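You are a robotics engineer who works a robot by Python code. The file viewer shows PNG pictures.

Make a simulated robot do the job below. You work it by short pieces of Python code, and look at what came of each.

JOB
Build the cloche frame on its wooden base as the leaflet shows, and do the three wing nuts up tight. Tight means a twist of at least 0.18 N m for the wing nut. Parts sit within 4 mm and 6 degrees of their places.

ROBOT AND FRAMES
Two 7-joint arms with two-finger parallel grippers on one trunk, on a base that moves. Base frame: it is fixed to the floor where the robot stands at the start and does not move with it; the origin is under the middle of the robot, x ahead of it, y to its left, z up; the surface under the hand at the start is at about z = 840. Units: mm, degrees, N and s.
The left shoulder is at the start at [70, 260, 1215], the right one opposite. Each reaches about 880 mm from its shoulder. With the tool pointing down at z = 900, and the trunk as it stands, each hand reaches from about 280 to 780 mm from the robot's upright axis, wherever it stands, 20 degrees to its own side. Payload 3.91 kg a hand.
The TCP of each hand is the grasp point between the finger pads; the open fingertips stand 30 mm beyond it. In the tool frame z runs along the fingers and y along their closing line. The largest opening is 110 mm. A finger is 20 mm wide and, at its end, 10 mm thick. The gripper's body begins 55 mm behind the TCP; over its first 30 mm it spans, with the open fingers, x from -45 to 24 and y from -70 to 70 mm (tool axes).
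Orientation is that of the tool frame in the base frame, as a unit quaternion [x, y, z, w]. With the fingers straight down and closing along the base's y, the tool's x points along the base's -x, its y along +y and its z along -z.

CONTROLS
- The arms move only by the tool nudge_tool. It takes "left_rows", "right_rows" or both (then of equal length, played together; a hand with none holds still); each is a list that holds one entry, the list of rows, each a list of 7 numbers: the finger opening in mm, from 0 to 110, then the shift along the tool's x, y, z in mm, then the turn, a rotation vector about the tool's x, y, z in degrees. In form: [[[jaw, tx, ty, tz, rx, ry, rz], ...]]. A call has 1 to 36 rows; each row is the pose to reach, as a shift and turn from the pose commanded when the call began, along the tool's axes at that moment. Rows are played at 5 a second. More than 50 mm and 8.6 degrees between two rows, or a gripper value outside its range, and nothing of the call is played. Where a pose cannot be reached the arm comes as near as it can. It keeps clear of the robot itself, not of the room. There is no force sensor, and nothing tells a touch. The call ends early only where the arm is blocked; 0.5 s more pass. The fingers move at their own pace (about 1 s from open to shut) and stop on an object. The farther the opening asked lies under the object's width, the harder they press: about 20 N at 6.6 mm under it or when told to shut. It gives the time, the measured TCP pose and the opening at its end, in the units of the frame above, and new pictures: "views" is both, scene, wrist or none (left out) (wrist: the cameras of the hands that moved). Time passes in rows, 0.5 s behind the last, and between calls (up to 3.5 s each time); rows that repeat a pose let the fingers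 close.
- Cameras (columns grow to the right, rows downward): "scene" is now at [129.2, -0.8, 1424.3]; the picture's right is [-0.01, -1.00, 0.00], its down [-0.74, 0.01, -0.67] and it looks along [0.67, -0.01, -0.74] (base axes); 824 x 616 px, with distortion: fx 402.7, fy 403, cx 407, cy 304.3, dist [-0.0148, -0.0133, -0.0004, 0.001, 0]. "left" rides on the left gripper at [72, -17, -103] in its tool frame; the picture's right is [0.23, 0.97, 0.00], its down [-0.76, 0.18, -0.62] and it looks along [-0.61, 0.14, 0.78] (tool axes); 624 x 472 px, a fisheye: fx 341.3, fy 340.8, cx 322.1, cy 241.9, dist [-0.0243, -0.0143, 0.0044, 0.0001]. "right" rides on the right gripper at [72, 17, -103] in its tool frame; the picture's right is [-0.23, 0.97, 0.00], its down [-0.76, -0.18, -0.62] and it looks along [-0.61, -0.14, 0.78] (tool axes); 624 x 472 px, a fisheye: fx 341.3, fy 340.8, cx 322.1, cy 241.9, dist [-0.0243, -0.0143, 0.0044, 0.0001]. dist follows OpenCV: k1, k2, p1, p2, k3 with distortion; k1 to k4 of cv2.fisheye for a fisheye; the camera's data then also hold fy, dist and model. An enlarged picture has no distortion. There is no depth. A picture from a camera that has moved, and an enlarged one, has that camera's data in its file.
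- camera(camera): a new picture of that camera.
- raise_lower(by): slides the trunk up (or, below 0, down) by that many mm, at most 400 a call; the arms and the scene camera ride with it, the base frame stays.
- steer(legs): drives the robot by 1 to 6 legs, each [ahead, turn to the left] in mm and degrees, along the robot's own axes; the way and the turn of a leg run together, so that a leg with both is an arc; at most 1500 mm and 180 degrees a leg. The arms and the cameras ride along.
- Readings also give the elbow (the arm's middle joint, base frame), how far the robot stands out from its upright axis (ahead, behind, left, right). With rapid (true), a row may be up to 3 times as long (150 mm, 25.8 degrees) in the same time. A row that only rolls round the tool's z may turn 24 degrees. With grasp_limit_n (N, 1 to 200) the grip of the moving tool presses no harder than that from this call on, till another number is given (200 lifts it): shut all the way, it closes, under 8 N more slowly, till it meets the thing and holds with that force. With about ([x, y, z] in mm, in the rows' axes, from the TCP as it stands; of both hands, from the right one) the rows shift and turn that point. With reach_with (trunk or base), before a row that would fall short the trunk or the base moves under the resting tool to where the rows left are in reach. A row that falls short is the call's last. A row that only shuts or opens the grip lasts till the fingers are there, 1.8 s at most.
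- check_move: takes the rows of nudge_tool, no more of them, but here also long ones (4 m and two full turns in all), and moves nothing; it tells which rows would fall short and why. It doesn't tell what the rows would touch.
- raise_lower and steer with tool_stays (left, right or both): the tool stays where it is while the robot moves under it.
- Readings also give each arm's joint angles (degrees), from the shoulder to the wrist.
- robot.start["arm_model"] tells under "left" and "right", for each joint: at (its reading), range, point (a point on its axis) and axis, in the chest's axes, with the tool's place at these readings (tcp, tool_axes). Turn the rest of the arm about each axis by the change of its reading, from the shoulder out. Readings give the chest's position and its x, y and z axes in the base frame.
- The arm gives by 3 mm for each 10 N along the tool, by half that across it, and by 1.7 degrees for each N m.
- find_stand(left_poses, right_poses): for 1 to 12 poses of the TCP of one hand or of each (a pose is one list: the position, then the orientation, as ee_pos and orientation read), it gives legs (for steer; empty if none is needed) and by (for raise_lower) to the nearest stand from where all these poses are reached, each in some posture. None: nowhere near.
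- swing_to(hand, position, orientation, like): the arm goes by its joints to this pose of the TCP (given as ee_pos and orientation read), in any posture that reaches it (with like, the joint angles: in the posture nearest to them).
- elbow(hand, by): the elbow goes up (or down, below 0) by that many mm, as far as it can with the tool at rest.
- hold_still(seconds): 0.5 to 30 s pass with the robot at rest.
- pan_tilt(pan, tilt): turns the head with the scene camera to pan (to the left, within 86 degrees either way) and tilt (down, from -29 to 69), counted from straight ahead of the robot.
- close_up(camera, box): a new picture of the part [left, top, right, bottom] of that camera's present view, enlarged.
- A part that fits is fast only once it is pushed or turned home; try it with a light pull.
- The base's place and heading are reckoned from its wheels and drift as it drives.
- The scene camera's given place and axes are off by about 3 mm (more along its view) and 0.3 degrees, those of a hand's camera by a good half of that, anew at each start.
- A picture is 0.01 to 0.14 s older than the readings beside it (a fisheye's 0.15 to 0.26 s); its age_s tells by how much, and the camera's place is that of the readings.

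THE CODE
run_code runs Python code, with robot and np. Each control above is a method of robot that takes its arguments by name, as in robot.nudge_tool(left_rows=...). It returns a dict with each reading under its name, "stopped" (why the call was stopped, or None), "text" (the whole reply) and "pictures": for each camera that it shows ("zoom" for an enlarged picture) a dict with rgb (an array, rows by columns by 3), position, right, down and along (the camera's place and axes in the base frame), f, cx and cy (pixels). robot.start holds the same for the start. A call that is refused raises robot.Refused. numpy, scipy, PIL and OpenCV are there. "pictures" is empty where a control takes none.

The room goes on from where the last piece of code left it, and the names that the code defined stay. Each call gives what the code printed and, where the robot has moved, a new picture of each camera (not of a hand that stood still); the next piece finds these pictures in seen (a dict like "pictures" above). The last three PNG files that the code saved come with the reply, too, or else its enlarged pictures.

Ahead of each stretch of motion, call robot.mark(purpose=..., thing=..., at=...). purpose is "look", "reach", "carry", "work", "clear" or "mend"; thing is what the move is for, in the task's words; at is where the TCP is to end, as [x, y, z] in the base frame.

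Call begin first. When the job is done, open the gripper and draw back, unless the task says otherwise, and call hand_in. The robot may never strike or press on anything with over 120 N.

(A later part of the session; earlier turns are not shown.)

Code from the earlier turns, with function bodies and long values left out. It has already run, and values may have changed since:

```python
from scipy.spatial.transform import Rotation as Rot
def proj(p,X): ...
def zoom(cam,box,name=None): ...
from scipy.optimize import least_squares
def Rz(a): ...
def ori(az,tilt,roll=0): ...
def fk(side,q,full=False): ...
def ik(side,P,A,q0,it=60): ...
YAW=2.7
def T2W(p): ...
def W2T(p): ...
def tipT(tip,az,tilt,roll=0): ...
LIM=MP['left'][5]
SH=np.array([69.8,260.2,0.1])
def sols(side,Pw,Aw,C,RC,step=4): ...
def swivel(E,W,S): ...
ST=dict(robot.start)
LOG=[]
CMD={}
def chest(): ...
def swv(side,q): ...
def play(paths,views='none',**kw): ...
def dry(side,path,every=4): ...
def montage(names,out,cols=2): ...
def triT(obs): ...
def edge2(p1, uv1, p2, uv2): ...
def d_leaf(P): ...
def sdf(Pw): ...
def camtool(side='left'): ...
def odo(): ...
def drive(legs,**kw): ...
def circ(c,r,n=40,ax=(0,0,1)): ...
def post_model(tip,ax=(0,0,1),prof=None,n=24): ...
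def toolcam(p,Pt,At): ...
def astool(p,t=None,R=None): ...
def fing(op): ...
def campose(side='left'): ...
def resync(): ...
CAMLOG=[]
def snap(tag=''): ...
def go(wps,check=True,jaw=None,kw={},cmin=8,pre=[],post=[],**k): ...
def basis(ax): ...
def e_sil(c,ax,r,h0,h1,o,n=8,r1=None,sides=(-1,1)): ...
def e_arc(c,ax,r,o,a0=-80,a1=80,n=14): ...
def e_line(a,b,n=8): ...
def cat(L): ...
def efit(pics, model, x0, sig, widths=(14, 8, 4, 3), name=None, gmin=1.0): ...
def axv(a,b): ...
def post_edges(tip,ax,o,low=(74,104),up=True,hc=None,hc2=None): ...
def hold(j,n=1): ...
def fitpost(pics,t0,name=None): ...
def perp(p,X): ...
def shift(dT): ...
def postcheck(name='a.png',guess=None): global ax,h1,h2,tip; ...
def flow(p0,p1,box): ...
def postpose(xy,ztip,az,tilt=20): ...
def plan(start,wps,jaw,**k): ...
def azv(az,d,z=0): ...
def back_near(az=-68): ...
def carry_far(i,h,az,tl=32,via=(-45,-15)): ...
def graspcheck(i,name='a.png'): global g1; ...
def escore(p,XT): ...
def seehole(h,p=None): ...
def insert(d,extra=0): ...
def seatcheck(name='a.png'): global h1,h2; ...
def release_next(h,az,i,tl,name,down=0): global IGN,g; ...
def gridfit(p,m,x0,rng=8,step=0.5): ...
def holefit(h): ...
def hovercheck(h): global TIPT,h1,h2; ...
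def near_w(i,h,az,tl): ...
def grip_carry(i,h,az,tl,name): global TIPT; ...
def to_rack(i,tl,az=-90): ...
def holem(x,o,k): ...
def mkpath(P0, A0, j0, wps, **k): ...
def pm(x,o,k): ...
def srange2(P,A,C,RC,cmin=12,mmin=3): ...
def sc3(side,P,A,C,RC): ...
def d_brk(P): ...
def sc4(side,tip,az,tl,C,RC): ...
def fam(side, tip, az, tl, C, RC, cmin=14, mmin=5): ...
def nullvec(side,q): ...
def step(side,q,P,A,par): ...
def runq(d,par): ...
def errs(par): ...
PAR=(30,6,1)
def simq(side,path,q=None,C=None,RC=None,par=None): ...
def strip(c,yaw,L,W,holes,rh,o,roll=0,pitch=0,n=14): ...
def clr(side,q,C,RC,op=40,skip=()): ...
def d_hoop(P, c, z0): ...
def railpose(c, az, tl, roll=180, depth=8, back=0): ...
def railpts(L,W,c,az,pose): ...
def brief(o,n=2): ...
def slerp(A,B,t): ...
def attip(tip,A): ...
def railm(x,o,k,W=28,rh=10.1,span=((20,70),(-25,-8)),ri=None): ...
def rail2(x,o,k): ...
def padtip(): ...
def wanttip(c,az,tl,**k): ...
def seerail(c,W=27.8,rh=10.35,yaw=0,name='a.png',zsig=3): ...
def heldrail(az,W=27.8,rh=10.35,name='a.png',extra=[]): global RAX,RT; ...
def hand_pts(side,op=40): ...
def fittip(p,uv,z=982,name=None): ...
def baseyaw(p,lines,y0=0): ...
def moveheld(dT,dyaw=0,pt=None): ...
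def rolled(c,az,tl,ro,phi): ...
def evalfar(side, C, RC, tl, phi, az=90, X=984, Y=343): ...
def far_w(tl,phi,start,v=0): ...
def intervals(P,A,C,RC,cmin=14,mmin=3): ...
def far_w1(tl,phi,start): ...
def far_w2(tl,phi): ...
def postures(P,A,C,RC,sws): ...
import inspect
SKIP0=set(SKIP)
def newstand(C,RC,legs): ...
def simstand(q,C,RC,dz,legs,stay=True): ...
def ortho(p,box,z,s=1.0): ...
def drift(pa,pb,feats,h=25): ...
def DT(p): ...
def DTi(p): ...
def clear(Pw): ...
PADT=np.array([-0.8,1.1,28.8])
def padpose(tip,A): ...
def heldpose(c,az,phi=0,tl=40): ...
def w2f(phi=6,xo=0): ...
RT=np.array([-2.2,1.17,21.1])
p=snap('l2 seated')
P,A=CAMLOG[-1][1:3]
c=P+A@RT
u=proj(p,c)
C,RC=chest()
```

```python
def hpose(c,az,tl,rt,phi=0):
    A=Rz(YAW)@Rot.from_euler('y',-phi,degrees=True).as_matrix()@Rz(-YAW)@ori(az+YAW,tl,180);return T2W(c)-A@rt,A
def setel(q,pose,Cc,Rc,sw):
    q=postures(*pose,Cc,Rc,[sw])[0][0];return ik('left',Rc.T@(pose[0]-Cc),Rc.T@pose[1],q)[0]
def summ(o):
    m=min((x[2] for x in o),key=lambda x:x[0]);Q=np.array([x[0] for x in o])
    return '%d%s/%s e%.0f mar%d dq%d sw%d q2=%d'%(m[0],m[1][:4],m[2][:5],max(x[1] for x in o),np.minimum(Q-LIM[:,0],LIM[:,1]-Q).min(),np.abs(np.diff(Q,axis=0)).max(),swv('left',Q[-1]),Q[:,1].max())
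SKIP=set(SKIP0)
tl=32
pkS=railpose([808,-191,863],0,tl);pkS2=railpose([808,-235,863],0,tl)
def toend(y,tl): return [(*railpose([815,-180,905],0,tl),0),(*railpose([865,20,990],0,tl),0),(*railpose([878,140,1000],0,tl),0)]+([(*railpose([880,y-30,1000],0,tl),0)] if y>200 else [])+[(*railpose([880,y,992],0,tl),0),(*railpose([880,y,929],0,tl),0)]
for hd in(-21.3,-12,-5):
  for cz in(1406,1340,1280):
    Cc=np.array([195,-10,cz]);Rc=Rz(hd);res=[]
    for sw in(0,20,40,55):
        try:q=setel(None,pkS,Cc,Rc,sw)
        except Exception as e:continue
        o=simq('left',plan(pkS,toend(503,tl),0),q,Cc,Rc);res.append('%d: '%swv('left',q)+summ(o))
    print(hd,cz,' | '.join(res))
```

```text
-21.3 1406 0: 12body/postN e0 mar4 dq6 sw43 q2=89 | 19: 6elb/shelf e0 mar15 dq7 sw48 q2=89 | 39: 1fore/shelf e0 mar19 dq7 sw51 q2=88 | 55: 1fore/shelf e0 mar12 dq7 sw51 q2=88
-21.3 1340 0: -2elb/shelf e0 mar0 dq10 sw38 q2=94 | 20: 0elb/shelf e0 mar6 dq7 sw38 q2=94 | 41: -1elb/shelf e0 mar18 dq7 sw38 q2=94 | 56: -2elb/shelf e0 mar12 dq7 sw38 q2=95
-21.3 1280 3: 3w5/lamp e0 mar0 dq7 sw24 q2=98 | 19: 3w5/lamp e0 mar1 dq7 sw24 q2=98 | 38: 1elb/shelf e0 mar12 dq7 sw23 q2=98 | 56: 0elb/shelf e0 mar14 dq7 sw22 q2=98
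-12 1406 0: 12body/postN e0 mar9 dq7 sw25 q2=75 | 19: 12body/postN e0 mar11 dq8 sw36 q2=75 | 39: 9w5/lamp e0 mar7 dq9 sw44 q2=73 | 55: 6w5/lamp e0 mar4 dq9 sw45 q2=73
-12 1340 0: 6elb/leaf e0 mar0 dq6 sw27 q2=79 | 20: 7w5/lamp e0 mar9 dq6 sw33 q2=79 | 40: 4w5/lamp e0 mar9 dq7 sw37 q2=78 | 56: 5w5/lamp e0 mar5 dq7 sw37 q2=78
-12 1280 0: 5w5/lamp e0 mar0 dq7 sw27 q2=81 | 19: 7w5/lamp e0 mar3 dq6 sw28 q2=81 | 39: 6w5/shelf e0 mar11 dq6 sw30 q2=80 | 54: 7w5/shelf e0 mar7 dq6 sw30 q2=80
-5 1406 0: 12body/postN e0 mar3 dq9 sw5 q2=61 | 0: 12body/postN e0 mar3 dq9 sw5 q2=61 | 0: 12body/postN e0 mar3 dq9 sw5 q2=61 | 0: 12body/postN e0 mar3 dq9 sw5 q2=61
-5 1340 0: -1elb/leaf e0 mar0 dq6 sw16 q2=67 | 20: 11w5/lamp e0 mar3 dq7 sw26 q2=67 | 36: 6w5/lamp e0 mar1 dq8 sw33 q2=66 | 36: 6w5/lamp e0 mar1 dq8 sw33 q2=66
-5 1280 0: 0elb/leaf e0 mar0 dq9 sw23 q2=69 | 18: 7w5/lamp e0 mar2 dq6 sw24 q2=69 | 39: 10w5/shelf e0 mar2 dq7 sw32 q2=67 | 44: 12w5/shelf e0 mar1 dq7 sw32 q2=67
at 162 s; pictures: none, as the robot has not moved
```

```python
def rp(c,tl,off,az=0): return railpose(np.array(c,float)+azv(az,off),az,tl)
def toend(y,tl,off): return [(*rp([815,-180,905],tl,off),0),(*rp([855,20,990],tl,off),0),(*rp([872,140,997],tl,off),0)]+([(*rp([876,y-40,997],tl,off),0)] if y>200 else [])+[(*rp([880,y,991],tl,off),0),(*rp([880,y,929],tl,off),0)]
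for hd,cz in((-21.3,1406),(-13,1406),(-13,1370)):
  for tl,off in((34,0),(36,0),(36,8),(38,8),(40,12),(42,20)):
    Cc=np.array([195,-10,cz]);Rc=Rz(hd);res=[];pkS=rp([808,-191,863],tl,off)
    for sw in(-10,5,20,35):
        q=setel(None,pkS,Cc,Rc,sw)
        o=simq('left',plan(pkS,toend(503,tl,off),0),q,Cc,Rc);res.append('%d: '%swv('left',q)+summ(o))
    print(hd,cz,tl,off,' | '.join(res))
```

```text
-21.3 1406 34 0 -10: -1elb/leaf e0 mar0 dq9 sw42 q2=89 | 4: 9body/postN e0 mar5 dq6 sw45 q2=89 | 20: 7elb/shelf e0 mar14 dq7 sw50 q2=89 | 36: 9body/postN e0 mar20 dq7 sw51 q2=89
-21.3 1406 36 0 -9: 0elb/leaf e0 mar0 dq16 sw42 q2=90 | 3: 5body/postN e0 mar4 dq6 sw45 q2=90 | 19: 3elb/shelf e0 mar13 dq7 sw50 q2=90 | 35: 5body/postN e0 mar20 dq7 sw52 q2=90
-21.3 1406 36 8 -9: 0elb/leaf e0 mar0 dq6 sw38 q2=89 | 4: 12body/postN e0 mar7 dq6 sw44 q2=89 | 20: 3elb/shelf e0 mar15 dq7 sw50 q2=89 | 35: 7elb/shelf e0 mar20 dq7 sw52 q2=88
-21.3 1406 38 8 -10: -2elb/leaf e0 mar0 dq7 sw35 q2=89 | 4: 9body/postN e0 mar7 dq6 sw45 q2=89 | 19: 4elb/shelf e0 mar15 dq7 sw50 q2=89 | 34: 8elb/shelf e0 mar20 dq7 sw52 q2=89
-21.3 1406 40 12 -10: -2elb/leaf e0 mar8 dq6 sw34 q2=88 | 5: 11body/postN e0 mar10 dq6 sw46 q2=89 | 20: 4elb/shelf e0 mar16 dq7 sw51 q2=89 | 34: 8elb/shelf e0 mar19 dq7 sw53 q2=89
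-21.3 1406 42 20 -9: 0elb/leaf e0 mar18 dq6 sw37 q2=88 | 5: 12w5/leaf e0 mar15 dq6 sw46 q2=88 | 20: 3elb/shelf e0 mar18 dq7 sw52 q2=88 | 34: 6elb/shelf e0 mar19 dq7 sw53 q2=88
-13 1406 34 0 -10: -1elb/leaf e0 mar3 dq7 sw17 q2=75 | 6: 9body/postN e0 mar10 dq7 sw31 q2=77 | 19: 9body/postN e0 mar12 dq8 sw38 q2=77 | 35: 9body/postN e0 mar9 dq9 sw44 q2=76
-13 1406 36 0 -10: 0elb/leaf e0 mar6 dq7 sw17 q2=75 | 5: 5body/postN e0 mar11 dq7 sw31 q2=78 | 20: 5body/postN e0 mar12 dq8 sw40 q2=78 | 36: 5body/postN e0 mar9 dq9 sw45 q2=77
-13 1406 36 8 -10: -1elb/leaf e0 mar9 dq7 sw17 q2=74 | 5: 12body/postN e0 mar13 dq7 sw31 q2=77 | 18: 12body/postN e0 mar12 dq8 sw38 q2=77 | 35: 12body/postN e0 mar9 dq9 sw44 q2=76
-13 1406 38 8 -10: -1elb/leaf e0 mar13 dq7 sw18 q2=75 | 5: 9body/postN e0 mar15 dq7 sw31 q2=78 | 20: 9body/postN e0 mar12 dq8 sw40 q2=77 | 36: 9body/postN e0 mar9 dq9 sw45 q2=76
-13 1406 40 12 -10: 0elb/leaf e0 mar17 dq7 sw19 q2=76 | 6: 11body/postN e0 mar15 dq8 sw33 q2=78 | 20: 11body/postN e0 mar12 dq8 sw42 q2=77 | 34: 11body/postN e0 mar9 dq9 sw45 q2=76
-13 1406 42 20 -10: -2elb/leaf e0 mar17 dq8 sw21 q2=76 | 3: 15w5/leaf e0 mar15 dq8 sw33 q2=77 | 20: 10w5/leaf e0 mar12 dq8 sw43 q2=76 | 34: 10w5/leaf e0 mar9 dq9 sw45 q2=75
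-13 1370 34 0 -9: -1elb/leaf e0 mar0 dq15 sw28 q2=80 | 6: 9body/postN e0 mar2 dq6 sw30 q2=80 | 18: 9body/postN e0 mar10 dq7 sw36 q2=80 | 34: 9body/postN e0 mar10 dq7 sw40 q2=79
-13 1370 36 0 -9: -1elb/leaf e0 mar0 dq14 sw28 q2=81 | 5: 5body/postN e0 mar2 dq6 sw30 q2=81 | 20: 5body/postN e0 mar11 dq7 sw37 q2=80 | 36: 5body/postN e0 mar10 dq7 sw40 q2=79
-13 1370 36 8 -9: 0elb/leaf e0 mar0 dq15 sw25 q2=79 | 5: 12body/postN e0 mar4 dq6 sw29 q2=80 | 21: 12body/postN e0 mar12 dq7 sw36 q2=79 | 34: 12body/postN e0 mar11 dq7 sw40 q2=78
-13 1370 38 8 -9: -2elb/leaf e0 mar0 dq13 sw24 q2=80 | 5: 9body/postN e0 mar4 dq6 sw29 q2=80 | 19: 9body/postN e0 mar12 dq7 sw36 q2=80 | 35: 9body/postN e0 mar10 dq7 sw41 q2=79
-13 1370 40 12 -9: -2elb/leaf e0 mar0 dq12 sw-1 q2=69 | 4: 11body/postN e0 mar6 dq6 sw28 q2=80 | 20: 11body/postN e0 mar13 dq7 sw37 q2=80 | 35: 11body/postN e0 mar10 dq8 sw41 q2=79
-13 1370 42 20 -10: -2elb/leaf e0 mar10 dq6 sw11 q2=76 | 4: 16w5/leaf e0 mar10 dq6 sw28 q2=80 | 20: 12w5/leaf e0 mar13 dq7 sw38 q2=79 | 35: 11w5/leaf e0 mar10 dq8 sw41 q2=78
at 162 s; pictures: none, as the robot has not moved
```

```python
def hoopose(c,tl,az=0,dep=7):
    A=ori(az+YAW,tl,180);return T2W(c)+A[:,2]*dep-A@PADT,A
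for cz in(1406,1330):
  for hd in(-13,-21.3,-28,-35):
    Cc=np.array([195,-10,cz]);Rc=Rz(hd)
    print(cz,hd,' || '.join(nm+': '+intervals(*hoopose(c_,tl),Cc,Rc) for nm,c_,tl in[('h0',[811,-288,988],48),('h1',[811,-333.5,988],48),('h2',[811,-379,988],48),('R',[878,183,1128],48),('M',[879,343,1128],48),('L',[881,503,1128],48)]))
```

```text
1406 -13 h0: -54..-1(144) q4=44 || h1: unreach || h2: unreach || R: -233..-229(27) -106..-83(26) -70..-57(25) 8..44(21) q4=116 || M: -236..-205(27) -126..-95(16) -37..27(35) 108..118(32) q4=112 || L: -140..-137(28) -55..-29(27) q4=93
1406 -21.3 h0: -84..49(130) q4=54 || h1: -65..15(157) q4=42 || h2: unreach || R: -236..-207(17) -122..-102(19) -65..-49(20) 35..42(15) q4=123 || M: -237..-222(27) -159..-142(41) 92..116(37) q4=116 || L: -153..-141(40) q4=96
1406 -28 h0: -77..67(136) q4=63 || h1: -87..58(149) q4=50 || h2: -67..23(165) q4=36 || R: -76..-61(17) q4=128 || M: -238..-228(31) -166..-143(38) 65..114(37) q4=119 || L: -160..-139(37) q4=97
1406 -35 h0: -107..-99(96) -47..-17(116) 37..64(90) q4=72 || h1: -82..68(158) q4=59 || h2: -98..74(166) q4=45 || R: unreach || M: -162..-140(35) 80..114(36) q4=120 || L: -160..-137(35) q4=95
1330 -13 h0: -57..2(124) q4=55 || h1: unreach || h2: unreach || R: -233..-233(36) 17..45(32) q4=120 || M: -233..-217(37) -14..1(35) 9..9(35) 15..22(36) 100..119(42) q4=116 || L: -150..-148(27) -32..-21(15) q4=98
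1330 -21.3 h0: -64..55(128) q4=63 || h1: -65..22(139) q4=52 || h2:  q4=38 || R: -231..-213(28) 22..22(25) 40..40(27) q4=127 || M: -237..-225(39) -149..-149(15) 79..112(40) q4=121 || L: -149..-147(28) q4=100
1330 -28 h0: -39..-39(78) -39..-39(58) -39..-39(80) -39..-39(57) -39..-39(82) -39..-39(56) -39..-39(85) -39..-39(53) -39..-39(87) -39..-38(52) -38..-38(89) -38..-38(50) -38..-38(92) -38..-38(49) -38..-38(94) -38..-37(48) -37..-37(97) -37..-37(48) -37..-37(97) -37..-37(48) -37..-37(48) -37..-37(95) -36..-36(49) -36..-36(92) -36..-36(50) -36..-36(90) -36..-36(51) -36..-36(87) -36..-35(53) -35..-35(85) -35..-35(54) -35..-35(82) -35..-35(55) -35..-35(80) -35..-35(58) -35..-35(78) 46..70(114) q4=75 || h1: -70..61(149) q4=59 || h2: -70..35(156) q4=48 || R: unreach || M: -233..-233(39) 79..113(38) q4=123 || L:  q4=101
1330 -35 h0: -54..-19(100) 55..69(92) q4=85 || h1: -40..-39(111) -39..-39(94) -39..-39(113) -39..-39(93) -39..-39(115) -39..-39(91) -39..-39(117) -39..-39(90) -39..-39(119) -38..-38(88) -38..-38(121) -38..-38(87) -38..-38(122) -38..-38(86) -38..-38(120) -37..-37(85) -37..-37(119) -37..-37(85) -37..-37(127) -37..-37(85) -37..-37(125) -36..-36(86) -36..-36(123) -36..-36(87) -36..-36(121) -36..-36(88) -36..-36(119) -35..-35(90) -35..-35(117) -35..-35(91) -35..-35(115) -35..-35(94) -35..-35(113) -35..-35(95) -35..-34(111) 49..69(111) q4=73 || h2: -77..74(165) q4=55 || R: -232..-232(25) -157..-137(42) 97..112(24) q4=136 || M: -233..-233(37) 93..109(37) q4=124 || L:  q4=100
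at 162 s; pictures: none, as the robot has not moved
```

```python
import time
def best(side,pose,Cc,Rc,mmin=6,step=4,q2max=84):
    o=sols(side,*pose,Cc,Rc,step)
    if o is None:return -99,None,None
    q,d,mar,E=o;ok=(mar>mmin)&(q[:,1]<q2max)&(q[:,3]>18)
    if not ok.any():return -98,None,None
    k=np.argmax(np.where(ok,d,-99));return d[k],q[k],E[k]
t0=time.time();rg=np.random.default_rng(0);RS=[]
while time.time()-t0<45:
    x=rg.uniform(60,195);y=rg.uniform(-260,120);hd=rg.uniform(-35,25);cz=rg.uniform(1000,1425);Cc=np.array([x,y,cz]);Rc=Rz(hd)
    for az,yy in((90,312),(-90,374),(-90,312),(-90,270)):
        for tl in(60,68):
            a=best('left',railpose([879,yy,1134],az,tl,depth=6),Cc,Rc)
            if a[0]>5:
                b=best('left',railpose([879,yy,1107],az,tl,depth=6),Cc,Rc);RS.append((min(a[0],b[0]),x,y,hd,cz,az,yy,tl,a[1],a[2]))
print(len(RS))
for az,yy in((90,312),(-90,374),(-90,312),(-90,270)):
    L_=sorted([r for r in RS if r[5]==az and r[6]==yy],key=lambda r:-r[0]);print(az,yy,len(L_),sum(r[0]>25 for r in L_))
    for r in L_[:8]:print('  ',np.round(r[:8]),r[8].round(),r[9].round())
```

```text
6949
90 312 3634 1604
   [  45.  112. -239.  -34. 1000.   90.  312.   68.] [125.  40. 135.  22. -73.  41.   0.] [ 657.   20. 1143.]
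   [  44.  141. -252.  -22. 1006.   90.  312.   68.] [118.  27. 139.  23. -71.  47.   4.] [ 650.   28. 1142.]
   [  44.  150. -186.  -15. 1013.   90.  312.   68.] [114.  13. 138.  23. -76.  55.   4.] [ 643.   60. 1137.]
   [  44.  161. -176.  -13. 1001.   90.  312.   68.] [114.   9. 136.  24. -76.  58.   4.] [ 643.   64. 1132.]
   [  44.  103. -155.  -27. 1023.   90.  312.   68.] [115.  24. 135.  23. -77.  53.   4.] [ 642.   60. 1143.]
   [  44.   81. -134.  -34. 1012.   90.  312.   68.] [116.  31. 128.  22. -76.  57.   4.] [ 643.   60. 1133.]
   [  44.   94. -153.  -35. 1004.   90.  312.   68.] [125.  31. 137.  30. -77.  42.   4.] [ 644.   44. 1163.]
   [  44.  108. -184.  -32. 1002.   90.  312.   68.] [126.  31. 140.  32. -76.  38.   4.] [ 646.   36. 1168.]
-90 374 0 0
-90 312 1475 0
   [  14.  107.   83.  -18. 1276.  -90.  312.   68.] [  85.   54. -118.   32.   57.   85.  -52.] [ 574.  510. 1240.]
   [  14.  184.  -42.   -8. 1240.  -90.  312.   68.] [ 83.  50. -98.  24.  52. 108. -52.] [ 588.  438. 1203.]
   [  14.  176.  100.    4. 1157.  -90.  312.   68.] [ 100.   28. -121.   36.   44.   83.  -52.] [ 561.  542. 1199.]
   [  14.  134.   44.  -20. 1125.  -90.  312.   68.] [ 118.   65. -137.   47.   45.   88.  -52.] [ 563.  519. 1192.]
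   [  14.  193.  -29.  -22. 1324.  -90.  312.   68.] [  68.   74. -103.   42.   68.   92.  -52.] [ 596.  474. 1269.]
   [  14.  180.   14.  -14. 1238.  -90.  312.   68.] [ 102.   62. -138.   50.   61.   81.  -52.] [ 578.  519. 1257.]
   [  14.   93.  116.  -21. 1281.  -90.  312.   68.] [  88.   55. -125.   35.   59.   79.  -52.] [ 574.  530. 1253.]
   [  14.  183.  -56.  -18. 1258.  -90.  312.   68.] [ 78.  68. -97.  34.  56. 105. -52.] [ 588.  445. 1219.]
-90 270 1840 785
   [  38.  167.  105.   -0. 1260.  -90.  270.   68.] [  87.   25. -129.   24.   75.   75.  -32.] [ 591.  499. 1221.]
   [  38.  124.   82.  -17. 1208.  -90.  270.   68.] [ 100.   50. -141.   38.   76.   71.  -32.] [ 593.  503. 1228.]
   [  38.  181.   67.   -3. 1160.  -90.  270.   68.] [ 104.   36. -138.   41.   72.   72.  -32.] [ 588.  514. 1214.]
   [  38.  155.   -5.  -18. 1272.  -90.  270.   68.] [  78.   59. -105.   31.   78.   95.  -32.] [ 601.  447. 1219.]
   [  38.  184.   86.    1. 1160.  -90.  270.   68.] [ 102.   30. -136.   38.   70.   71.  -32.] [ 586.  519. 1210.]
   [  38.  134.   24.  -19. 1276.  -90.  270.   68.] [  78.   56. -106.   28.   78.   94.  -32.] [ 600.  452. 1218.]
   [  38.   73.  113.  -27. 1238.  -90.  270.   68.] [  87.   57. -120.   27.   74.   83.  -32.] [ 591.  482. 1211.]
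   [  38.  100.  101.  -20. 1194.  -90.  270.   68.] [  99.   52. -135.   35.   73.   76.  -32.] [ 589.  502. 1213.]
at 162 s; pictures: none, as the robot has not moved
```

```python
L_=[r for r in RS if r[5]==90]
for lo,hi in((1000,1100),(1100,1180),(1180,1250),(1250,1320),(1320,1425)):
    S_=sorted([r for r in L_ if lo<=r[4]<hi],key=lambda r:-r[0]);print(lo,hi,len(S_),sum(r[0]>25 for r in S_))
    for r in S_[:60:10]:print('  ',np.round(r[:8]),r[8].round(),r[9].round())
```

```text
1000 1100 1031 490
   [  45.  112. -239.  -34. 1000.   90.  312.   68.] [125.  40. 135.  22. -73.  41.   0.] [ 657.   20. 1143.]
   [  43.   73. -142.  -33. 1064.   90.  312.   68.] [114.  31. 140.  25. -77.  47.   8.] [ 637.   56. 1169.]
   [  42.  125. -185.  -19. 1018.   90.  312.   68.] [113.  16. 131.  26. -68.  59.  12.] [ 634.   53. 1140.]
   [  42.  100. -214.  -25. 1061.   90.  312.   68.] [113.  28. 139.  25. -69.  48.  12.] [ 637.   36. 1166.]
   [  41.  122. -139.  -16. 1047.   90.  312.   68.] [109.   9. 131.  27. -69.  64.  16.] [ 625.   71. 1150.]
   [  41.  131.  -81.  -25. 1005.   90.  312.   68.] [124.   9. 140.  47. -75.  48.  16.] [ 627.   62. 1192.]
1100 1180 772 373
   [  41.   68.  -78.  -27. 1114.   90.  312.   68.] [103.  18. 134.  24. -76.  62.  16.] [ 622.   89. 1173.]
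   [  40.  107.  -92.  -16. 1106.   90.  312.   68.] [103.   5. 133.  27. -72.  65.  20.] [ 617.   90. 1173.]
   [  39.   95. -223.  -24. 1108.   90.  312.   68.] [112.  26. 140.  34. -62.  45.  24.] [ 629.   23. 1209.]
   [  38.   86.  -39.  -27. 1107.   90.  312.   68.] [112.  10. 140.  45. -71.  53.  28.] [ 616.   75. 1226.]
   [  38.   79. -153.  -32. 1103.   90.  312.   68.] [119.  27. 140.  47. -64.  39.  28.] [ 629.   30. 1243.]
   [  38.   73.   87.  -34. 1149.   90.  312.   68.] [108.   7. 139.  48. -75.  59.  32.] [ 614.  110. 1241.]
1180 1250 629 263
   [  39.  155. -128.   -2. 1182.   90.  312.   68.] [ 95.  -6. 136.  21. -72.  65.  24.] [ 613.   98. 1192.]
   [  38.  129. -181.   -8. 1184.   90.  312.   68.] [ 95.   5. 138.  21. -65.  60.  28.] [ 612.   73. 1197.]
   [  38.   96.   -1.  -17. 1227.   90.  312.   68.] [ 91.  -1. 130.  26. -72.  73.  32.] [ 606.  129. 1214.]
   [  38.  123. -149.   -8. 1208.   90.  312.   68.] [ 93.   2. 135.  21. -64.  64.  32.] [ 606.   86. 1205.]
   [  37.   89.   29.  -19. 1190.   90.  312.   68.] [ 95.  -4. 125.  31. -65.  78.  36.] [ 598.  132. 1204.]
   [  36.  177. -132.    7. 1183.   90.  312.   68.] [ 95. -16. 128.  24. -55.  72.  40.] [ 594.   97. 1198.]
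1250 1320 525 202
   [  41.  112. -246.  -20. 1261.   90.  312.   68.] [  72.   40.  -51.   21.   77.  -82. -164.] [ 624.   83. 1185.]
   [  38.  185. -238.    0. 1304.   90.  312.   68.] [  73.   18.  -69.   22.   73.  -92. -152.] [ 609.  115. 1204.]
   [  38.  147. -201.   -7. 1298.   90.  312.   68.] [  73.   25.  -75.   24.   71. -100. -148.] [ 604.  138. 1204.]
   [  37.  112.   49.  -18. 1300.   90.  312.   68.] [ 86.  -5. 138.  29. -78.  69.  36.] [ 614.  143. 1253.]
   [  36.  151. -114.   -0. 1251.   90.  312.   68.] [ 88.  -9. 130.  21. -61.  70.  40.] [ 597.  108. 1219.]
   [  36.  166. -257.    2. 1253.   90.  312.   68.] [  79.   17.  -66.   18.   50.  -89. -136.] [ 589.  100. 1195.]
1320 1425 677 276
   [  41.  110. -250.  -28. 1367.   90.  312.   68.] [  57.   42.  -13.   19.   77.  -54. -164.] [ 636.   47. 1237.]
   [  38.  102. -182.  -21. 1335.   90.  312.   68.] [  66.   35.  -58.   20.   75.  -89. -152.] [ 612.  112. 1218.]
   [  38.  157. -190.   -8. 1354.   90.  312.   68.] [  67.   25.  -75.   25.   76. -101. -148.] [ 610.  143. 1226.]
   [  37.  150. -257.  -12. 1386.   90.  312.   68.] [  62.   29.  -46.   19.   66.  -76. -144.] [ 611.   80. 1244.]
   [  37.  156. -197.  -11. 1387.   90.  312.   68.] [  63.   31.  -73.   29.   76. -101. -144.] [ 609.  151. 1239.]
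   [  37.  124. -203.  -14. 1362.   90.  312.   68.] [  65.   29.  -57.   19.   68.  -86. -144.] [ 605.  108. 1232.]
at 162 s; pictures: none, as the robot has not moved
```

```python
def bestf(pose,Cc,Rc,mmin=5,step=6,q2max=82):
    o=sols('left',*pose,Cc,Rc,step)
    if o is None:return -99
    q,d,mar,E=o;sw=swivel(E,np.tile(pose[0]-190*pose[1][:,2],(len(E),1)),Rc@SH+Cc)
    ok=(mar>mmin)&(q[:,1]<q2max)&(q[:,3]>20)&(q[:,0]>10)&(q[:,2]<0)&(sw>-50)&(sw<100)
    return float(d[ok].max()) if ok.any() else -98
KEY={'h2':hoopose([811,-379,988],48),'Lh':hoopose([881,503,1128],50),'Rh':hoopose([878,183,1128],50),'sL':rp([881,503,929],36,12),'sLh':rp([881,503,993],36,12),'s2':rp([808,-235,863],36,12),'sR':rp([878,183,929],36,12),
 'rg':railpose([879,312,1134],90,64,depth=6),'rgp':railpose([778,-64,863],0,64,depth=6),'Mh':hoopose([879,343,1128],50),'h0':hoopose([811,-288,988],48),
 'nL0':tipT([881,503,1120],0,55,180),'nL4':tipT([881,503,1120],45,55,180),'nR-':tipT([878,183,1120],-30,55,180),'nR+':tipT([878,183,1120],40,55,180),'nM-':tipT([879,343,1120],-20,55,180)}
t0=time.time();RS2=[]
while time.time()-t0<50:
    x=rg.uniform(110,195);y=rg.uniform(-300,-60);hd=rg.uniform(-28,8);cz=rg.uniform(1230,1425);Cc=np.array([x,y,cz]);Rc=Rz(hd);v=[]
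    for k,ps in KEY.items():
        v.append(bestf(ps,Cc,Rc))
        if v[-1]<10:break
    RS2.append((min(v),x,y,hd,cz,v))
print(len(RS2),list(KEY))
for r in sorted(RS2,key=lambda r:-(r[0] if len(r[5])==len(KEY) and r[0]>=10 else -100+len(r[5])))[:25]:print(np.round(r[:5]),np.round(r[5]).astype(int).tolist())
```

```text
21485 ['h2', 'Lh', 'Rh', 'sL', 'sLh', 's2', 'sR', 'rg', 'rgp', 'Mh', 'h0', 'nL0', 'nL4', 'nR-', 'nR+', 'nM-']
[ -98.  180. -167.  -11. 1261.] [168, 34, 44, 35, 68, 114, 56, -98]
[ -98.  119.  -92.  -16. 1312.] [169, 31, 45, 33, 69, 158, 58, -98]
[ -98.  190. -147.   -8. 1298.] [168, 33, 45, 33, 68, 120, 59, -98]
[ -98.  124. -107.  -16. 1286.] [169, 31, 45, 32, 69, 145, 57, -98]
[ -98.  154. -136.   -9. 1320.] [169, 33, 45, 32, 69, 144, 57, -98]
[ -98.  144. -146.  -13. 1251.] [169, 34, 45, 32, 68, 125, 54, -98]
[ -98.  157. -112.  -13. 1341.] [169, 28, 45, 36, 69, 138, 60, -98]
[ -98.  116. -109.  -13. 1299.] [169, 33, 45, 28, 69, 158, 55, -98]
[ -98.  144. -143.  -14. 1308.] [169, 32, 44, 32, 69, 123, 56, -98]
[ -98.  179. -145.  -10. 1361.] [169, 33, 44, 36, 69, 129, 58, -98]
[ -98.  152. -152.  -13. 1310.] [169, 34, 44, 25, 69, 124, 56, -98]
[ -98.  118. -141.  -19. 1234.] [169, 34, 44, 26, 67, 129, 52, -98]
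[ -98.  160. -195.  -19. 1248.] [153, 35, 43, 14, 68, 95, 47, -98]
[ -98.  165.  -98.  -11. 1270.] [169, 28, 47, 34, 67, 130, 62, -98]
[ -98.  141. -115.  -14. 1363.] [169, 30, 44, 33, 70, 153, 58, -98]
[ -98.  153. -123.   -8. 1286.] [166, 33, 47, 32, 69, 147, 57, -98]
[ -98.  156. -158.  -10. 1237.] [169, 34, 45, 29, 69, 126, 53, -98]
[ -98.  180. -148.   -7. 1365.] [165, 33, 44, 23, 70, 135, 57, -98]
[ -98.  159. -114.  -11. 1329.] [169, 31, 45, 35, 68, 140, 60, -98]
[ -98.  162. -104.  -11. 1271.] [168, 32, 47, 33, 66, 134, 60, -98]
[ -98.  169. -205.  -17. 1234.] [148, 32, 43, 12, 68, 107, 45, -98]
[ -98.  113. -132.  -14. 1236.] [169, 34, 45, 22, 69, 152, 51, -98]
[ -98.  168. -138.   -6. 1295.] [158, 34, 45, 34, 69, 141, 56, -98]
[ -98.  174. -166.   -9. 1294.] [169, 36, 44, 31, 69, 120, 56, -98]
[ -98.  164. -131.   -9. 1356.] [165, 33, 44, 33, 70, 145, 58, -98]
at 162 s; pictures: none, as the robot has not moved
```

```python
KEY2={k:v for k,v in KEY.items() if k not in('rg','rgp')}
t0=time.time();RS2=[]
while time.time()-t0<40:
    x=rg.uniform(100,195);y=rg.uniform(-220,-20);hd=rg.uniform(-26,0);cz=rg.uniform(1230,1425);Cc=np.array([x,y,cz]);Rc=Rz(hd);v=[]
    for k,ps in KEY2.items():
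        v.append(bestf(ps,Cc,Rc))
        if v[-1]<10:break
    RS2.append((min(v),x,y,hd,cz,v))
print(len(RS2),list(KEY2))
for r in sorted(RS2,key=lambda r:-(r[0] if len(r[5])==len(KEY2) and r[0]>=10 else -100+len(r[5])))[:25]:print(np.round(r[:5]),np.round(r[5]).astype(int).tolist())
from collections import Counter
print(Counter(list(KEY2)[len(r[5])-1] if r[0]<10 else 'ok' for r in RS2))
```

```text
12879 ['h2', 'Lh', 'Rh', 'sL', 'sLh', 's2', 'sR', 'Mh', 'h0', 'nL0', 'nL4', 'nR-', 'nR+', 'nM-']
[  27.  154. -134.   -7. 1309.] [165, 34, 45, 29, 69, 150, 56, 41, 141, 59, 27, 48, 31, 57]
[  27.  167. -141.   -7. 1324.] [166, 34, 45, 33, 69, 142, 57, 41, 133, 59, 27, 48, 39, 57]
[  27.  191. -140.   -7. 1357.] [160, 34, 45, 41, 69, 129, 59, 41, 120, 57, 27, 47, 41, 56]
[  27.  149. -128.  -11. 1341.] [169, 33, 45, 31, 69, 146, 57, 41, 145, 57, 27, 48, 44, 56]
[  27.  119. -102.  -14. 1317.] [169, 33, 45, 34, 69, 157, 57, 41, 149, 57, 27, 48, 36, 56]
[  27.  116. -110.  -14. 1299.] [169, 33, 45, 31, 69, 158, 55, 41, 156, 57, 27, 48, 27, 56]
[  27.  163. -128.   -8. 1350.] [156, 34, 45, 35, 70, 149, 57, 41, 138, 57, 27, 48, 43, 57]
[  27.  182. -131.   -7. 1338.] [160, 33, 45, 37, 69, 133, 59, 41, 121, 57, 27, 48, 38, 56]
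[  27.  178. -137.   -7. 1322.] [165, 33, 45, 37, 69, 132, 59, 41, 129, 57, 27, 48, 36, 57]
[  27.  175. -143.   -8. 1352.] [165, 33, 44, 32, 70, 136, 57, 41, 131, 57, 27, 48, 43, 57]
[  27.  163. -131.  -10. 1365.] [168, 33, 44, 31, 70, 142, 58, 41, 138, 57, 27, 47, 43, 56]
[  27.  136. -114.  -11. 1339.] [165, 33, 45, 31, 70, 157, 57, 41, 144, 57, 27, 48, 43, 56]
[  27.  158. -116.  -10. 1342.] [158, 33, 45, 38, 69, 150, 59, 41, 139, 57, 27, 48, 41, 56]
[  27.  104.  -96.  -15. 1317.] [169, 33, 45, 29, 69, 157, 56, 41, 153, 57, 27, 48, 37, 56]
[  27.  168. -124.   -9. 1322.] [164, 33, 45, 35, 69, 137, 59, 41, 132, 57, 27, 48, 29, 56]
[  27.  161. -119.  -10. 1366.] [160, 33, 45, 39, 70, 151, 58, 41, 137, 57, 27, 48, 43, 56]
[  27.  134. -104.  -13. 1320.] [169, 32, 45, 35, 69, 158, 58, 41, 145, 57, 27, 48, 34, 56]
[  27.  175. -134.   -7. 1363.] [154, 33, 45, 33, 70, 146, 58, 41, 134, 57, 27, 48, 43, 57]
[  27.  181. -138.   -8. 1358.] [162, 33, 44, 38, 69, 136, 58, 41, 127, 57, 27, 47, 43, 56]
[  27.  192. -141.   -5. 1337.] [151, 33, 45, 38, 69, 132, 59, 41, 119, 58, 27, 48, 41, 57]
[  27.  167. -138.   -6. 1312.] [163, 34, 45, 34, 69, 139, 57, 41, 136, 59, 27, 48, 35, 57]
[  27.  167. -145.   -7. 1313.] [168, 34, 45, 32, 69, 135, 57, 41, 139, 57, 27, 48, 34, 57]
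[  27.  150. -117.  -11. 1322.] [168, 33, 45, 36, 69, 146, 58, 41, 139, 57, 27, 48, 35, 56]
[  27.  167. -146.   -5. 1306.] [160, 34, 45, 28, 69, 144, 56, 41, 139, 59, 27, 48, 29, 57]
[  27.  191. -128.   -7. 1354.] [153, 33, 45, 38, 69, 129, 61, 41, 121, 57, 27, 48, 40, 56]
Counter({'h2': 5103, 'Lh': 4557, 'sL': 2474, 'nL0': 253, 'nR+': 168, 'ok': 144, 'Rh': 116, 'Mh': 59, 'nM-': 4, 'nR-': 1})
at 162 s; pictures: none, as the robot has not moved
```

```python
C,RC=chest();P0,A0=CMD['left'];HELD=None;tl=36;off=12
def tp(tip,az,tl=40,phi=0):
    A=Rz(YAW)@Rot.from_euler('y',-phi,degrees=True).as_matrix()@Rz(-YAW)@ori(az+YAW,tl,180);return T2W(tip)-30*A[:,2],A
def backfar(endp):
    return [(P0+[0,0,40],A0,34,.6),(P0+T2W([-1,-4,78]),A0,34),(*tp([945,230,1000],80,40,3),34),(*tp([905,70,990],58,40),34),(*tp([850,-90,940],22,38),34),(*endp,34)]
endp=(rp([808,-190,863],tl,off)[0]+[0,0,35],rp([808,-190,863],tl,off)[1])
path=plan((P0,A0),backfar(endp),34,v=38,w=7);o=simq('left',path);print(len(path));brief(o,1);print([int(swv('left',x[0])) for x in o])
pk=rp([808,-190,863],tl,off);o=simq('left',plan(endp,[(*pk,34)],34),o[-1][0]);brief(o);qpk=o[-1][0]
HELD=railpts(240,28,[808,-190,863],0,pk);IGN={'NR','FR'}
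for q in[qpk]+[setel(None,pk,C,RC,s) for s in(5,15,25)]:
    o=simq('left',plan(pk,toend(183,tl,off),0),q);print('start sw %d'%swv('left',q));brief(o,1)
HELD=None;IGN=set()
```

```text
21
    33w6/wall 33w6/wall 34w6/wall 39fore/lamp 42elb/leaf 28elb/leaf 13elb/leaf 0elb/leaf -1elb/leaf -1fore/leaf 0fore/leaf 0elb/leaf 0elb/leaf 0elb/leaf 1fore/leaf -2elb/leaf 0elb/leaf 16elb/leaf 19elb/leaf 20elb/leaf 22elb/leaf
    end [ 52.   6. -75.  62. -47. -69. -46.] sw-16 maxerr 0.0 min margin 0 min (-2.3, 'elb', 'leaf')
[-2, -8, -15, -22, -29, -37, -46, -52, -55, -56, -57, -56, -54, -52, -48, -43, -36, -28, -20, -16, -15]
    22elb/leaf 27elb/leaf
    end [ 52.   5. -81.  56. -38. -63. -49.] sw-11 maxerr 0.0 min margin 28 min (22.5, 'elb', 'leaf')
start sw -10
    22elb/leaf 13elb/leaf 7elb/leaf 5elb/leaf -2elb/leaf 0elb/leaf -1elb/leaf -3elb/leaf 8elb/leaf 16elb/leaf 28elb/leaf 38w5/lamp 40w5/lamp 53held/wall 51elb/leaf 46elb/leaf 44fore/leaf
    end [ 32.  56. -54.  95. -38. -52. -67.] sw-1 maxerr 0.0 min margin 0 min (-3.0, 'elb', 'leaf')
start sw 5
    32body/hoop0 37body/hoop0 57body/hoop0 66elb/leaf 64elb/lamp 55elb/lamp 44elb/shelf 32elb/shelf 23elb/shelf 24elb/shelf 31fore/lamp 30fore/lamp 32fore/lamp 43fore/lamp 52held/wall 52held/wall 52held/wall
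    end [ 54.  59. -86.  96. -33. -47. -52.] sw17 maxerr 0.0 min margin 9 min (23.8, 'elb', 'shelf')
start sw 14
    32body/hoop0 37body/hoop0 55elb/shelf 42elb/shelf 29elb/shelf 17elb/shelf 8elb/shelf 6elb/shelf 7elb/shelf 15elb/shelf 24fore/shelf 24fore/shelf 26fore/shelf 35fore/shelf 52held/wall 52held/wall 52held/wall
    end [  63.   59. -101.   96.  -31.  -45.  -47.] sw25 maxerr 0.0 min margin 14 min (6.1, 'elb', 'shelf')
start sw 24
    32body/hoop0 37body/hoop0 42elb/shelf 27elb/shelf 16elb/shelf 7elb/shelf 8elb/shelf 12elb/shelf 12elb/shelf 14fore/shelf 15fore/shelf 17fore/shelf 19fore/shelf 28fore/shelf 41fore/shelf 44elb/shelf 43elb/shelf
    end [  72.   57. -114.   96.  -28.  -44.  -41.] sw32 maxerr 0.0 min margin 18 min (7.7, 'elb', 'shelf')
at 162 s; pictures: none, as the robot has not moved
```

```python
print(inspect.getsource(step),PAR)
t0=time.time();o=simq('left',path);print(time.time()-t0)
t0=time.time();q=o[0][0]
for j,P,A in path:q,e=step('left',q,RC.T@(P-C),RC.T@A,PAR)
print(time.time()-t0)
t0=time.time();path=plan((P0,A0),backfar(endp),34,v=38,w=7);print(time.time()-t0)
# how well did the model predict the recent moves?
for k in range(len(LOG)-9,len(LOG)):
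    s,cm,st,pth=LOG[k];stp=LOG[k-1][2]
    Cc=np.array(st['chest position']);Rc=np.array(st['chest axes']).T;q=np.array(stp['left_joint angles'])
    res=[]
    for par in(PAR,(30,0,1),(30,12,1),(50,6,1)):
        qq=q
        for j,P,A in pth:qq,e=step('left',qq,Rc.T@(P-Cc),Rc.T@A,par)
        res.append('%.0f'%swv('left',qq))
    print(st['t'],len(pth),'real %.0f'%swv('left',st['left_joint angles']),res,st['left_joint angles'])
```

```text
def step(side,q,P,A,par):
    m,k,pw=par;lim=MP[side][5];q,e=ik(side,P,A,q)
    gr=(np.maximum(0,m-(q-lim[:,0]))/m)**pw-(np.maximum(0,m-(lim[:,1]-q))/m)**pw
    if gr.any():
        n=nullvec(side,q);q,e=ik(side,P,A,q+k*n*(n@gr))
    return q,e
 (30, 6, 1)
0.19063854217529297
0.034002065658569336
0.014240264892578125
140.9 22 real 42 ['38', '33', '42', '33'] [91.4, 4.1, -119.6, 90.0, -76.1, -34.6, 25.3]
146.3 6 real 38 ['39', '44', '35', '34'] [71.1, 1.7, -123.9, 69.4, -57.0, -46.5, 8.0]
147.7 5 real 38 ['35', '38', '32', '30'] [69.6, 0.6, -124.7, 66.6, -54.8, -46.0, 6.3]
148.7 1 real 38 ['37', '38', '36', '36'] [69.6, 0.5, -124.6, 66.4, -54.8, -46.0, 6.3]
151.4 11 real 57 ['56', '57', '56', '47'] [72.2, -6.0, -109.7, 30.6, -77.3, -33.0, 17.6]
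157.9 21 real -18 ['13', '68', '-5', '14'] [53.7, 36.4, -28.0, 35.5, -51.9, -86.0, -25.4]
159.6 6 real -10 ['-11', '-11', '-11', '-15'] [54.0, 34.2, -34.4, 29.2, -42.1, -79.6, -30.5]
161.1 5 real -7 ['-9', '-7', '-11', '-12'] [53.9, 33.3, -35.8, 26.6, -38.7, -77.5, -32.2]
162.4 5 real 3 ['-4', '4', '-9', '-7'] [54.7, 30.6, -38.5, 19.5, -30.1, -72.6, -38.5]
at 162 s; pictures: none, as the robot has not moved
```

```python
def fastclr(q,Cc,Rc):
    P,A,pts,axs,_=fk('left',q,True);S,E,W5,W6=pts[1],pts[3],pts[4],P-190*A[:,2];a5,a6=axs[4],axs[5]
    X=np.array([S+(E-S)*t for t in(.4,.55,.7,.85,1)]+[E+(W5-E)*t for t in(.2,.4,.6,.8)]+[W5+a5*15,W5-a5*15,(W5+W6)/2,W6+a6*15,W6-a6*15])
    return float((sdf(X@Rc.T+Cc)-np.array([55]*4+[60,52,45,40,42,43,43,40,39,39.])).min())
def qperturb(q,dsw):
    P,A=fk('left',q);s0=swv('left',q)
    for _ in range(60):
        n=nullvec('left',q);d=swv('left',q+0.5*n)-swv('left',q);e=s0+dsw-swv('left',q)
        if abs(e)<0.3:break
        q,_=ik('left',P,A,q+n*np.clip(e/d*0.5,-2,2))
    return q
def runfast(path,q,Cc,Rc,par=PAR):
    m=1e9;mar=1e9;ee=0
    for j,P,A in path:
        q,e=step('left',q,Rc.T@(P-Cc),Rc.T@A,par);m=min(m,fastclr(q,Cc,Rc));mar=min(mar,np.minimum(q-LIM[:,0],LIM[:,1]-q).min());ee=max(ee,e)
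    return m,mar,ee,q
q0=np.array(ST['left_joint angles']);qs=[qperturb(q0,-12),qperturb(q0,6)]
def bw(v):
    return [(P0+[0,0,40],A0,34,.6),(P0+T2W([-1,-4,78]),A0,34),(*tp([v[0],190,1000],v[1],v[2],5),34),(*tp([v[3],40,985],v[4],v[5],2),34),(*tp([v[6],-90,945],v[7],38),34)]
t0=time.time();RB=[]
while time.time()-t0<45:
    v=[rg.uniform(955,982),rg.uniform(78,92),rg.uniform(36,50),rg.uniform(890,965),rg.uniform(50,85),rg.uniform(34,50),rg.uniform(850,900),rg.uniform(20,50)]
    path=plan((P0,A0),bw(v),34,v=38,w=7);r_=[runfast(path,q,C,RC) for q in qs]
    RB.append((min(x[0] for x in r_),min(x[1] for x in r_),max(x[2] for x in r_),[round(x[0]) for x in r_],[round(swv('left',x[3])) for x in r_],v))
print(len(RB))
for r in sorted([r for r in RB if r[2]<1],key=lambda r:-r[0])[:12]:print(np.round(r[:3]),r[3],r[4],np.round(r[5]))
```

```text
516
[32.  8.  0.] [36, 32] [-39, -33] [957.  82.  47. 955.  69.  43. 863.  48.]
[32. 10.  0.] [37, 32] [-31, -27] [968.  79.  48. 936.  78.  49. 886.  37.]
[32. 11.  0.] [37, 32] [-37, -32] [964.  85.  49. 963.  68.  34. 872.  42.]
[32.  9.  0.] [37, 32] [-29, -25] [957.  86.  44. 962.  69.  49. 894.  36.]
[31.  8.  0.] [33, 31] [-36, -32] [958.  84.  39. 949.  69.  38. 871.  46.]
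[31.  7.  0.] [35, 31] [-42, -36] [962.  86.  48. 921.  78.  44. 858.  43.]
[31.  9.  0.] [37, 31] [-28, -24] [960.  83.  46. 940.  79.  48. 895.  40.]
[31.  8.  0.] [37, 31] [-25, -19] [968.  79.  41. 923.  83.  43. 900.  46.]
[31.  9.  0.] [37, 31] [-33, -27] [972.  80.  42. 930.  80.  42. 879.  44.]
[31.  8.  0.] [37, 31] [-28, -24] [956.  88.  45. 956.  63.  45. 896.  32.]
[31.  3.  0.] [31, 32] [-29, -22] [955.  84.  48. 909.  78.  47. 890.  44.]
[31.  2.  0.] [37, 31] [-30, -24] [972.  84.  50. 899.  84.  44. 890.  36.]
at 162 s; pictures: none, as the robot has not moved
```

```python
HELD=None;IGN=set()
w=bw([965,82,46,945,75,46,888,38])
path=plan((P0,A0),w,34,v=38,w=7);print([(round(r[0]),round(r[1]),round(swv('left',r[3]))) for r in[runfast(path,q,C,RC) for q in qs]])
robot.mark(purpose='clear',thing='far long rail',at=w[-1][0].round().tolist())
r=go(w,v=38,w=7,jaw=34,pre=hold(34),cmin=20);print(ST['left_elbow'])
zs=zoom('scene',[90,240,290,390],'c.png')
```

```text
[(37, 10, -31), (31, 13, -26)]
20 rows; sim end [ 53.   4. -48.  47. -60. -89. -27.] sw-28 min (29.9, 'body', 'postFM') every row is in reach
t 167.3 left tipT [887.35 -90.28 944.31] err [-0.67 -0.36 -0.74] [0.27, 0.03, -0.15] open 33.8 q [56.4, 2.7, -53.4, 42.6, -67.8, -84.2, -17.4] sw -17 clr (74.6, 'elb', 'leaf') cz 1404.5 stopped None
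[653.3, 85.3, 1211.6]
at 167 s; pictures: scene, left, c.png
```

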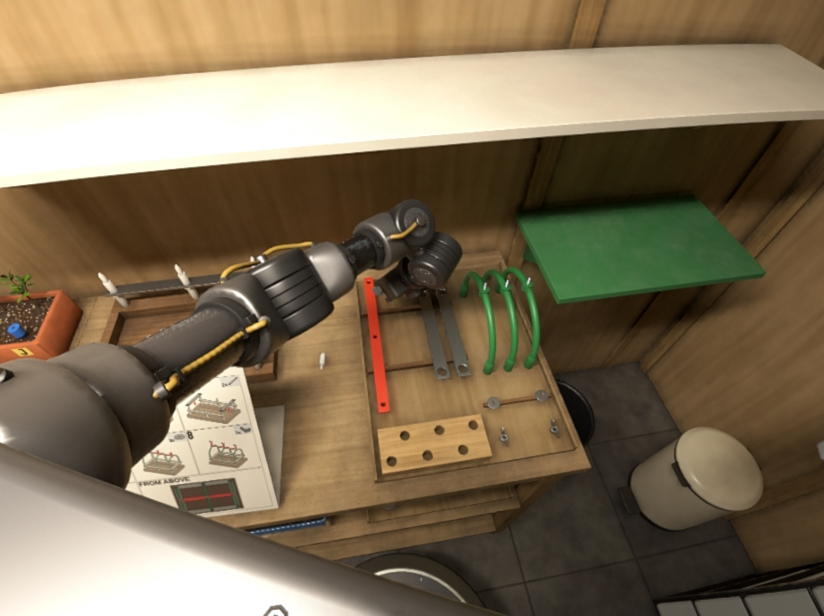

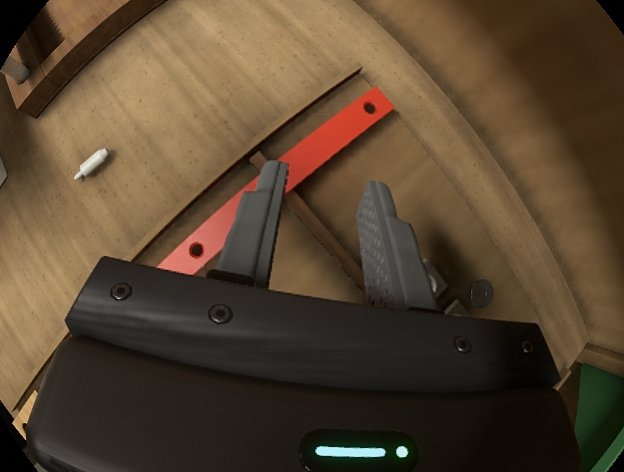

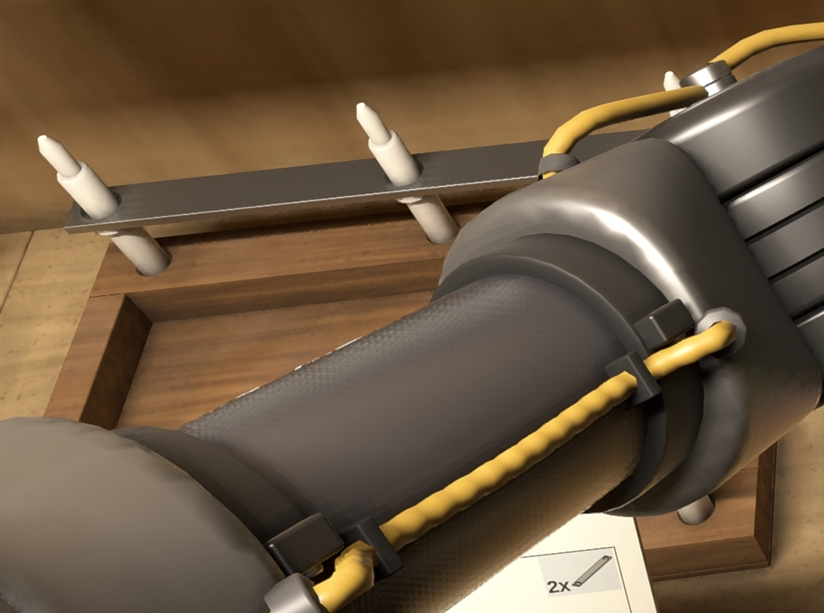

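```python
START={146.3:[80.5,1.2,-126.6,77.2,-62.9,-39.3,17.0],157.9:[53.0,3.8,-49.5,46.4,-58.2,-90.6,-26.5]}
def collect():
    D_=[];prev=None
    for s,cm,st,pth in LOG:
        if s!='left':continue
        if prev is not None:
            q=np.array(START.get(st['t'],prev['left_joint angles']));Cc=np.array(st['chest position']);Rc=np.array(st['chest axes']).T
            P,A=fk('left',q);gap=np.linalg.norm(Rc@P+Cc-pth[0][1])
            if gap<25 and not st['stopped']:
                qe=np.array(st['left_joint angles']);Pe,Ae=fk('left',qe);loc=[(Rc.T@(P_-Cc),Rc.T@A_) for j,P_,A_ in pth]
                d0=P-loc[0][0];d1=Pe-loc[-1][0];dA=Ae@loc[-1][1].T
                D_.append((st['t'],q,[(P_+d1,dA@A_) for P_,A_ in loc],qe))
        prev=st
    return D_
DD=collect();print(len(DD),sum(len(d[2]) for d in DD))
def jac(q):
    p,a,pts,axs,_=fk('left',q,True);return p,a,np.vstack([np.cross(axs,p-pts).T,200*axs.T])
def ikw(P,A,q,W,it=8):
    for k in range(it):
        p,a,J=jac(q);e=np.r_[P-p,200*Rot.from_matrix(A@a.T).as_rotvec()]
        if np.linalg.norm(e)<0.1:break
        Jw=J*W;q=np.clip(q+np.degrees(Jw.T@np.linalg.solve(Jw@J.T+30*np.eye(6),e)),LIM[:,0],LIM[:,1])
    return q,np.linalg.norm(e),J
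QM=LIM.mean(1);QH=(LIM[:,1]-LIM[:,0])/2
def step2(q,P,A,th):
    W=np.exp(np.r_[th[:6],0]);m=th[6];q,e,J=ikw(P,A,q,W)
    gr=(np.maximum(0,m-(q-LIM[:,0]))/m)-(np.maximum(0,m-(LIM[:,1]-q))/m)
    n=np.linalg.svd(J)[2][-1];g=th[7]*gr+th[8]*(QM-q)/QH+th[9]*(QS-q)/100
    return q+n*(n@g),e
QS=np.array([120.56,17.68,-114.22,76.58,-83.65,31.37,144.41])
def resid(th,D_=None):
    r=[]
    for t,q,loc,qe in D_ or DD:
        for P,A in loc+loc[-1:]*2:q,e=step2(q,P,A,th)
        n=np.linalg.svd(jac(qe)[2])[2][-1];n=n*np.sign(n[2]) if abs(n[2])>.05 else n;r.append(n@(q-qe))
    return np.array(r)
th0=np.array([0,0,0,0,0,0,30,6,0,0.]);t0=time.time();r0=resid(th0);print(time.time()-t0,np.sqrt((r0**2).mean()))
print([(d[0],len(d[2]),round(x,1)) for d,x in zip(DD,r0) if abs(x)>3])
```

```text
63 629
0.75301194190979 3.8039599050568875
[(20.7, 7, np.float64(4.7)), (22.4, 7, np.float64(4.8)), (23.5, 5, np.float64(4.2)), (24.9, 6, np.float64(4.3)), (25.5, 3, np.float64(3.1)), (82.1, 33, np.float64(4.2)), (89.4, 30, np.float64(-3.7)), (107.6, 10, np.float64(4.4)), (123.1, 6, np.float64(5.5)), (127.9, 18, np.float64(4.9)), (131.0, 15, np.float64(4.0)), (132.6, 8, np.float64(9.4)), (134.1, 7, np.float64(8.5)), (135.6, 7, np.float64(7.8)), (147.7, 5, np.float64(6.3)), (148.7, 1, np.float64(3.4)), (157.9, 21, np.float64(-6.9)), (162.4, 5, np.float64(5.6)), (167.3, 20, np.float64(15.9))]
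at 167 s; pictures: none, as the robot has not moved
```

```python
def step2(q,P,A,th):
    m=th[6];q0_=q
    near=np.maximum(0,m-np.minimum(q-LIM[:,0],LIM[:,1]-q))/m
    W=np.exp(np.r_[th[:6],0])/(1+max(0,th[11])*near**2);q,e,J=ikw(P,A,q,W)
    gr=(np.maximum(0,m-(q-LIM[:,0]))/m)**th[12]-(np.maximum(0,m-(LIM[:,1]-q))/m)**th[12]
    n=np.linalg.svd(J)[2][-1];mv=np.linalg.norm(q-q0_);g=th[7]*gr+th[8]*(QM-q)/QH+th[9]*(QS-q)/100
    return q+n*(n@g)*mv/(mv+abs(th[10])+1e-3),e
th0=np.array([0,0,0,0,0,0,30,6,0,0.,1,0.5,1]);sg=np.array([.5]*6+[10,5,1,1,5,5,.7])
t0=time.time()
sol=least_squares(lambda th:np.r_[resid(th),(th-th0)/sg*0.7],th0,x_scale=sg,diff_step=None,max_nfev=5,loss='soft_l1',f_scale=2,jac=lambda th:(lambda f0:np.array([(np.r_[resid(th+np.eye(13)[i]*sg[i]*.05),(th+np.eye(13)[i]*sg[i]*.05-th0)/sg*0.7]-f0)/(sg[i]*.05) for i in range(13)]).T)(np.r_[resid(th),(th-th0)/sg*0.7]))
TH=sol.x;r1=resid(TH);print(time.time()-t0,TH,np.sqrt((r1**2).mean()));print([(d[0],len(d[2]),round(float(x),1)) for d,x in zip(DD,r1) if abs(x)>2])
```

```text
50.98264980316162 [ 0.41 -0.25  0.02 -0.47  0.5  -0.79 31.64  5.97 -0.06  0.42  5.04  8.85  0.9 ] 2.2149431219883957
[(57.7, 10, -2.0), (82.1, 33, 3.8), (89.4, 30, -5.1), (99.4, 31, -4.0), (107.6, 10, 4.1), (120.3, 28, -9.0), (121.6, 6, -4.3), (146.3, 6, -6.4), (157.9, 21, -2.4), (159.6, 6, 3.5), (162.4, 5, 5.8), (167.3, 20, -4.0)]
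at 167 s; pictures: none, as the robot has not moved
```

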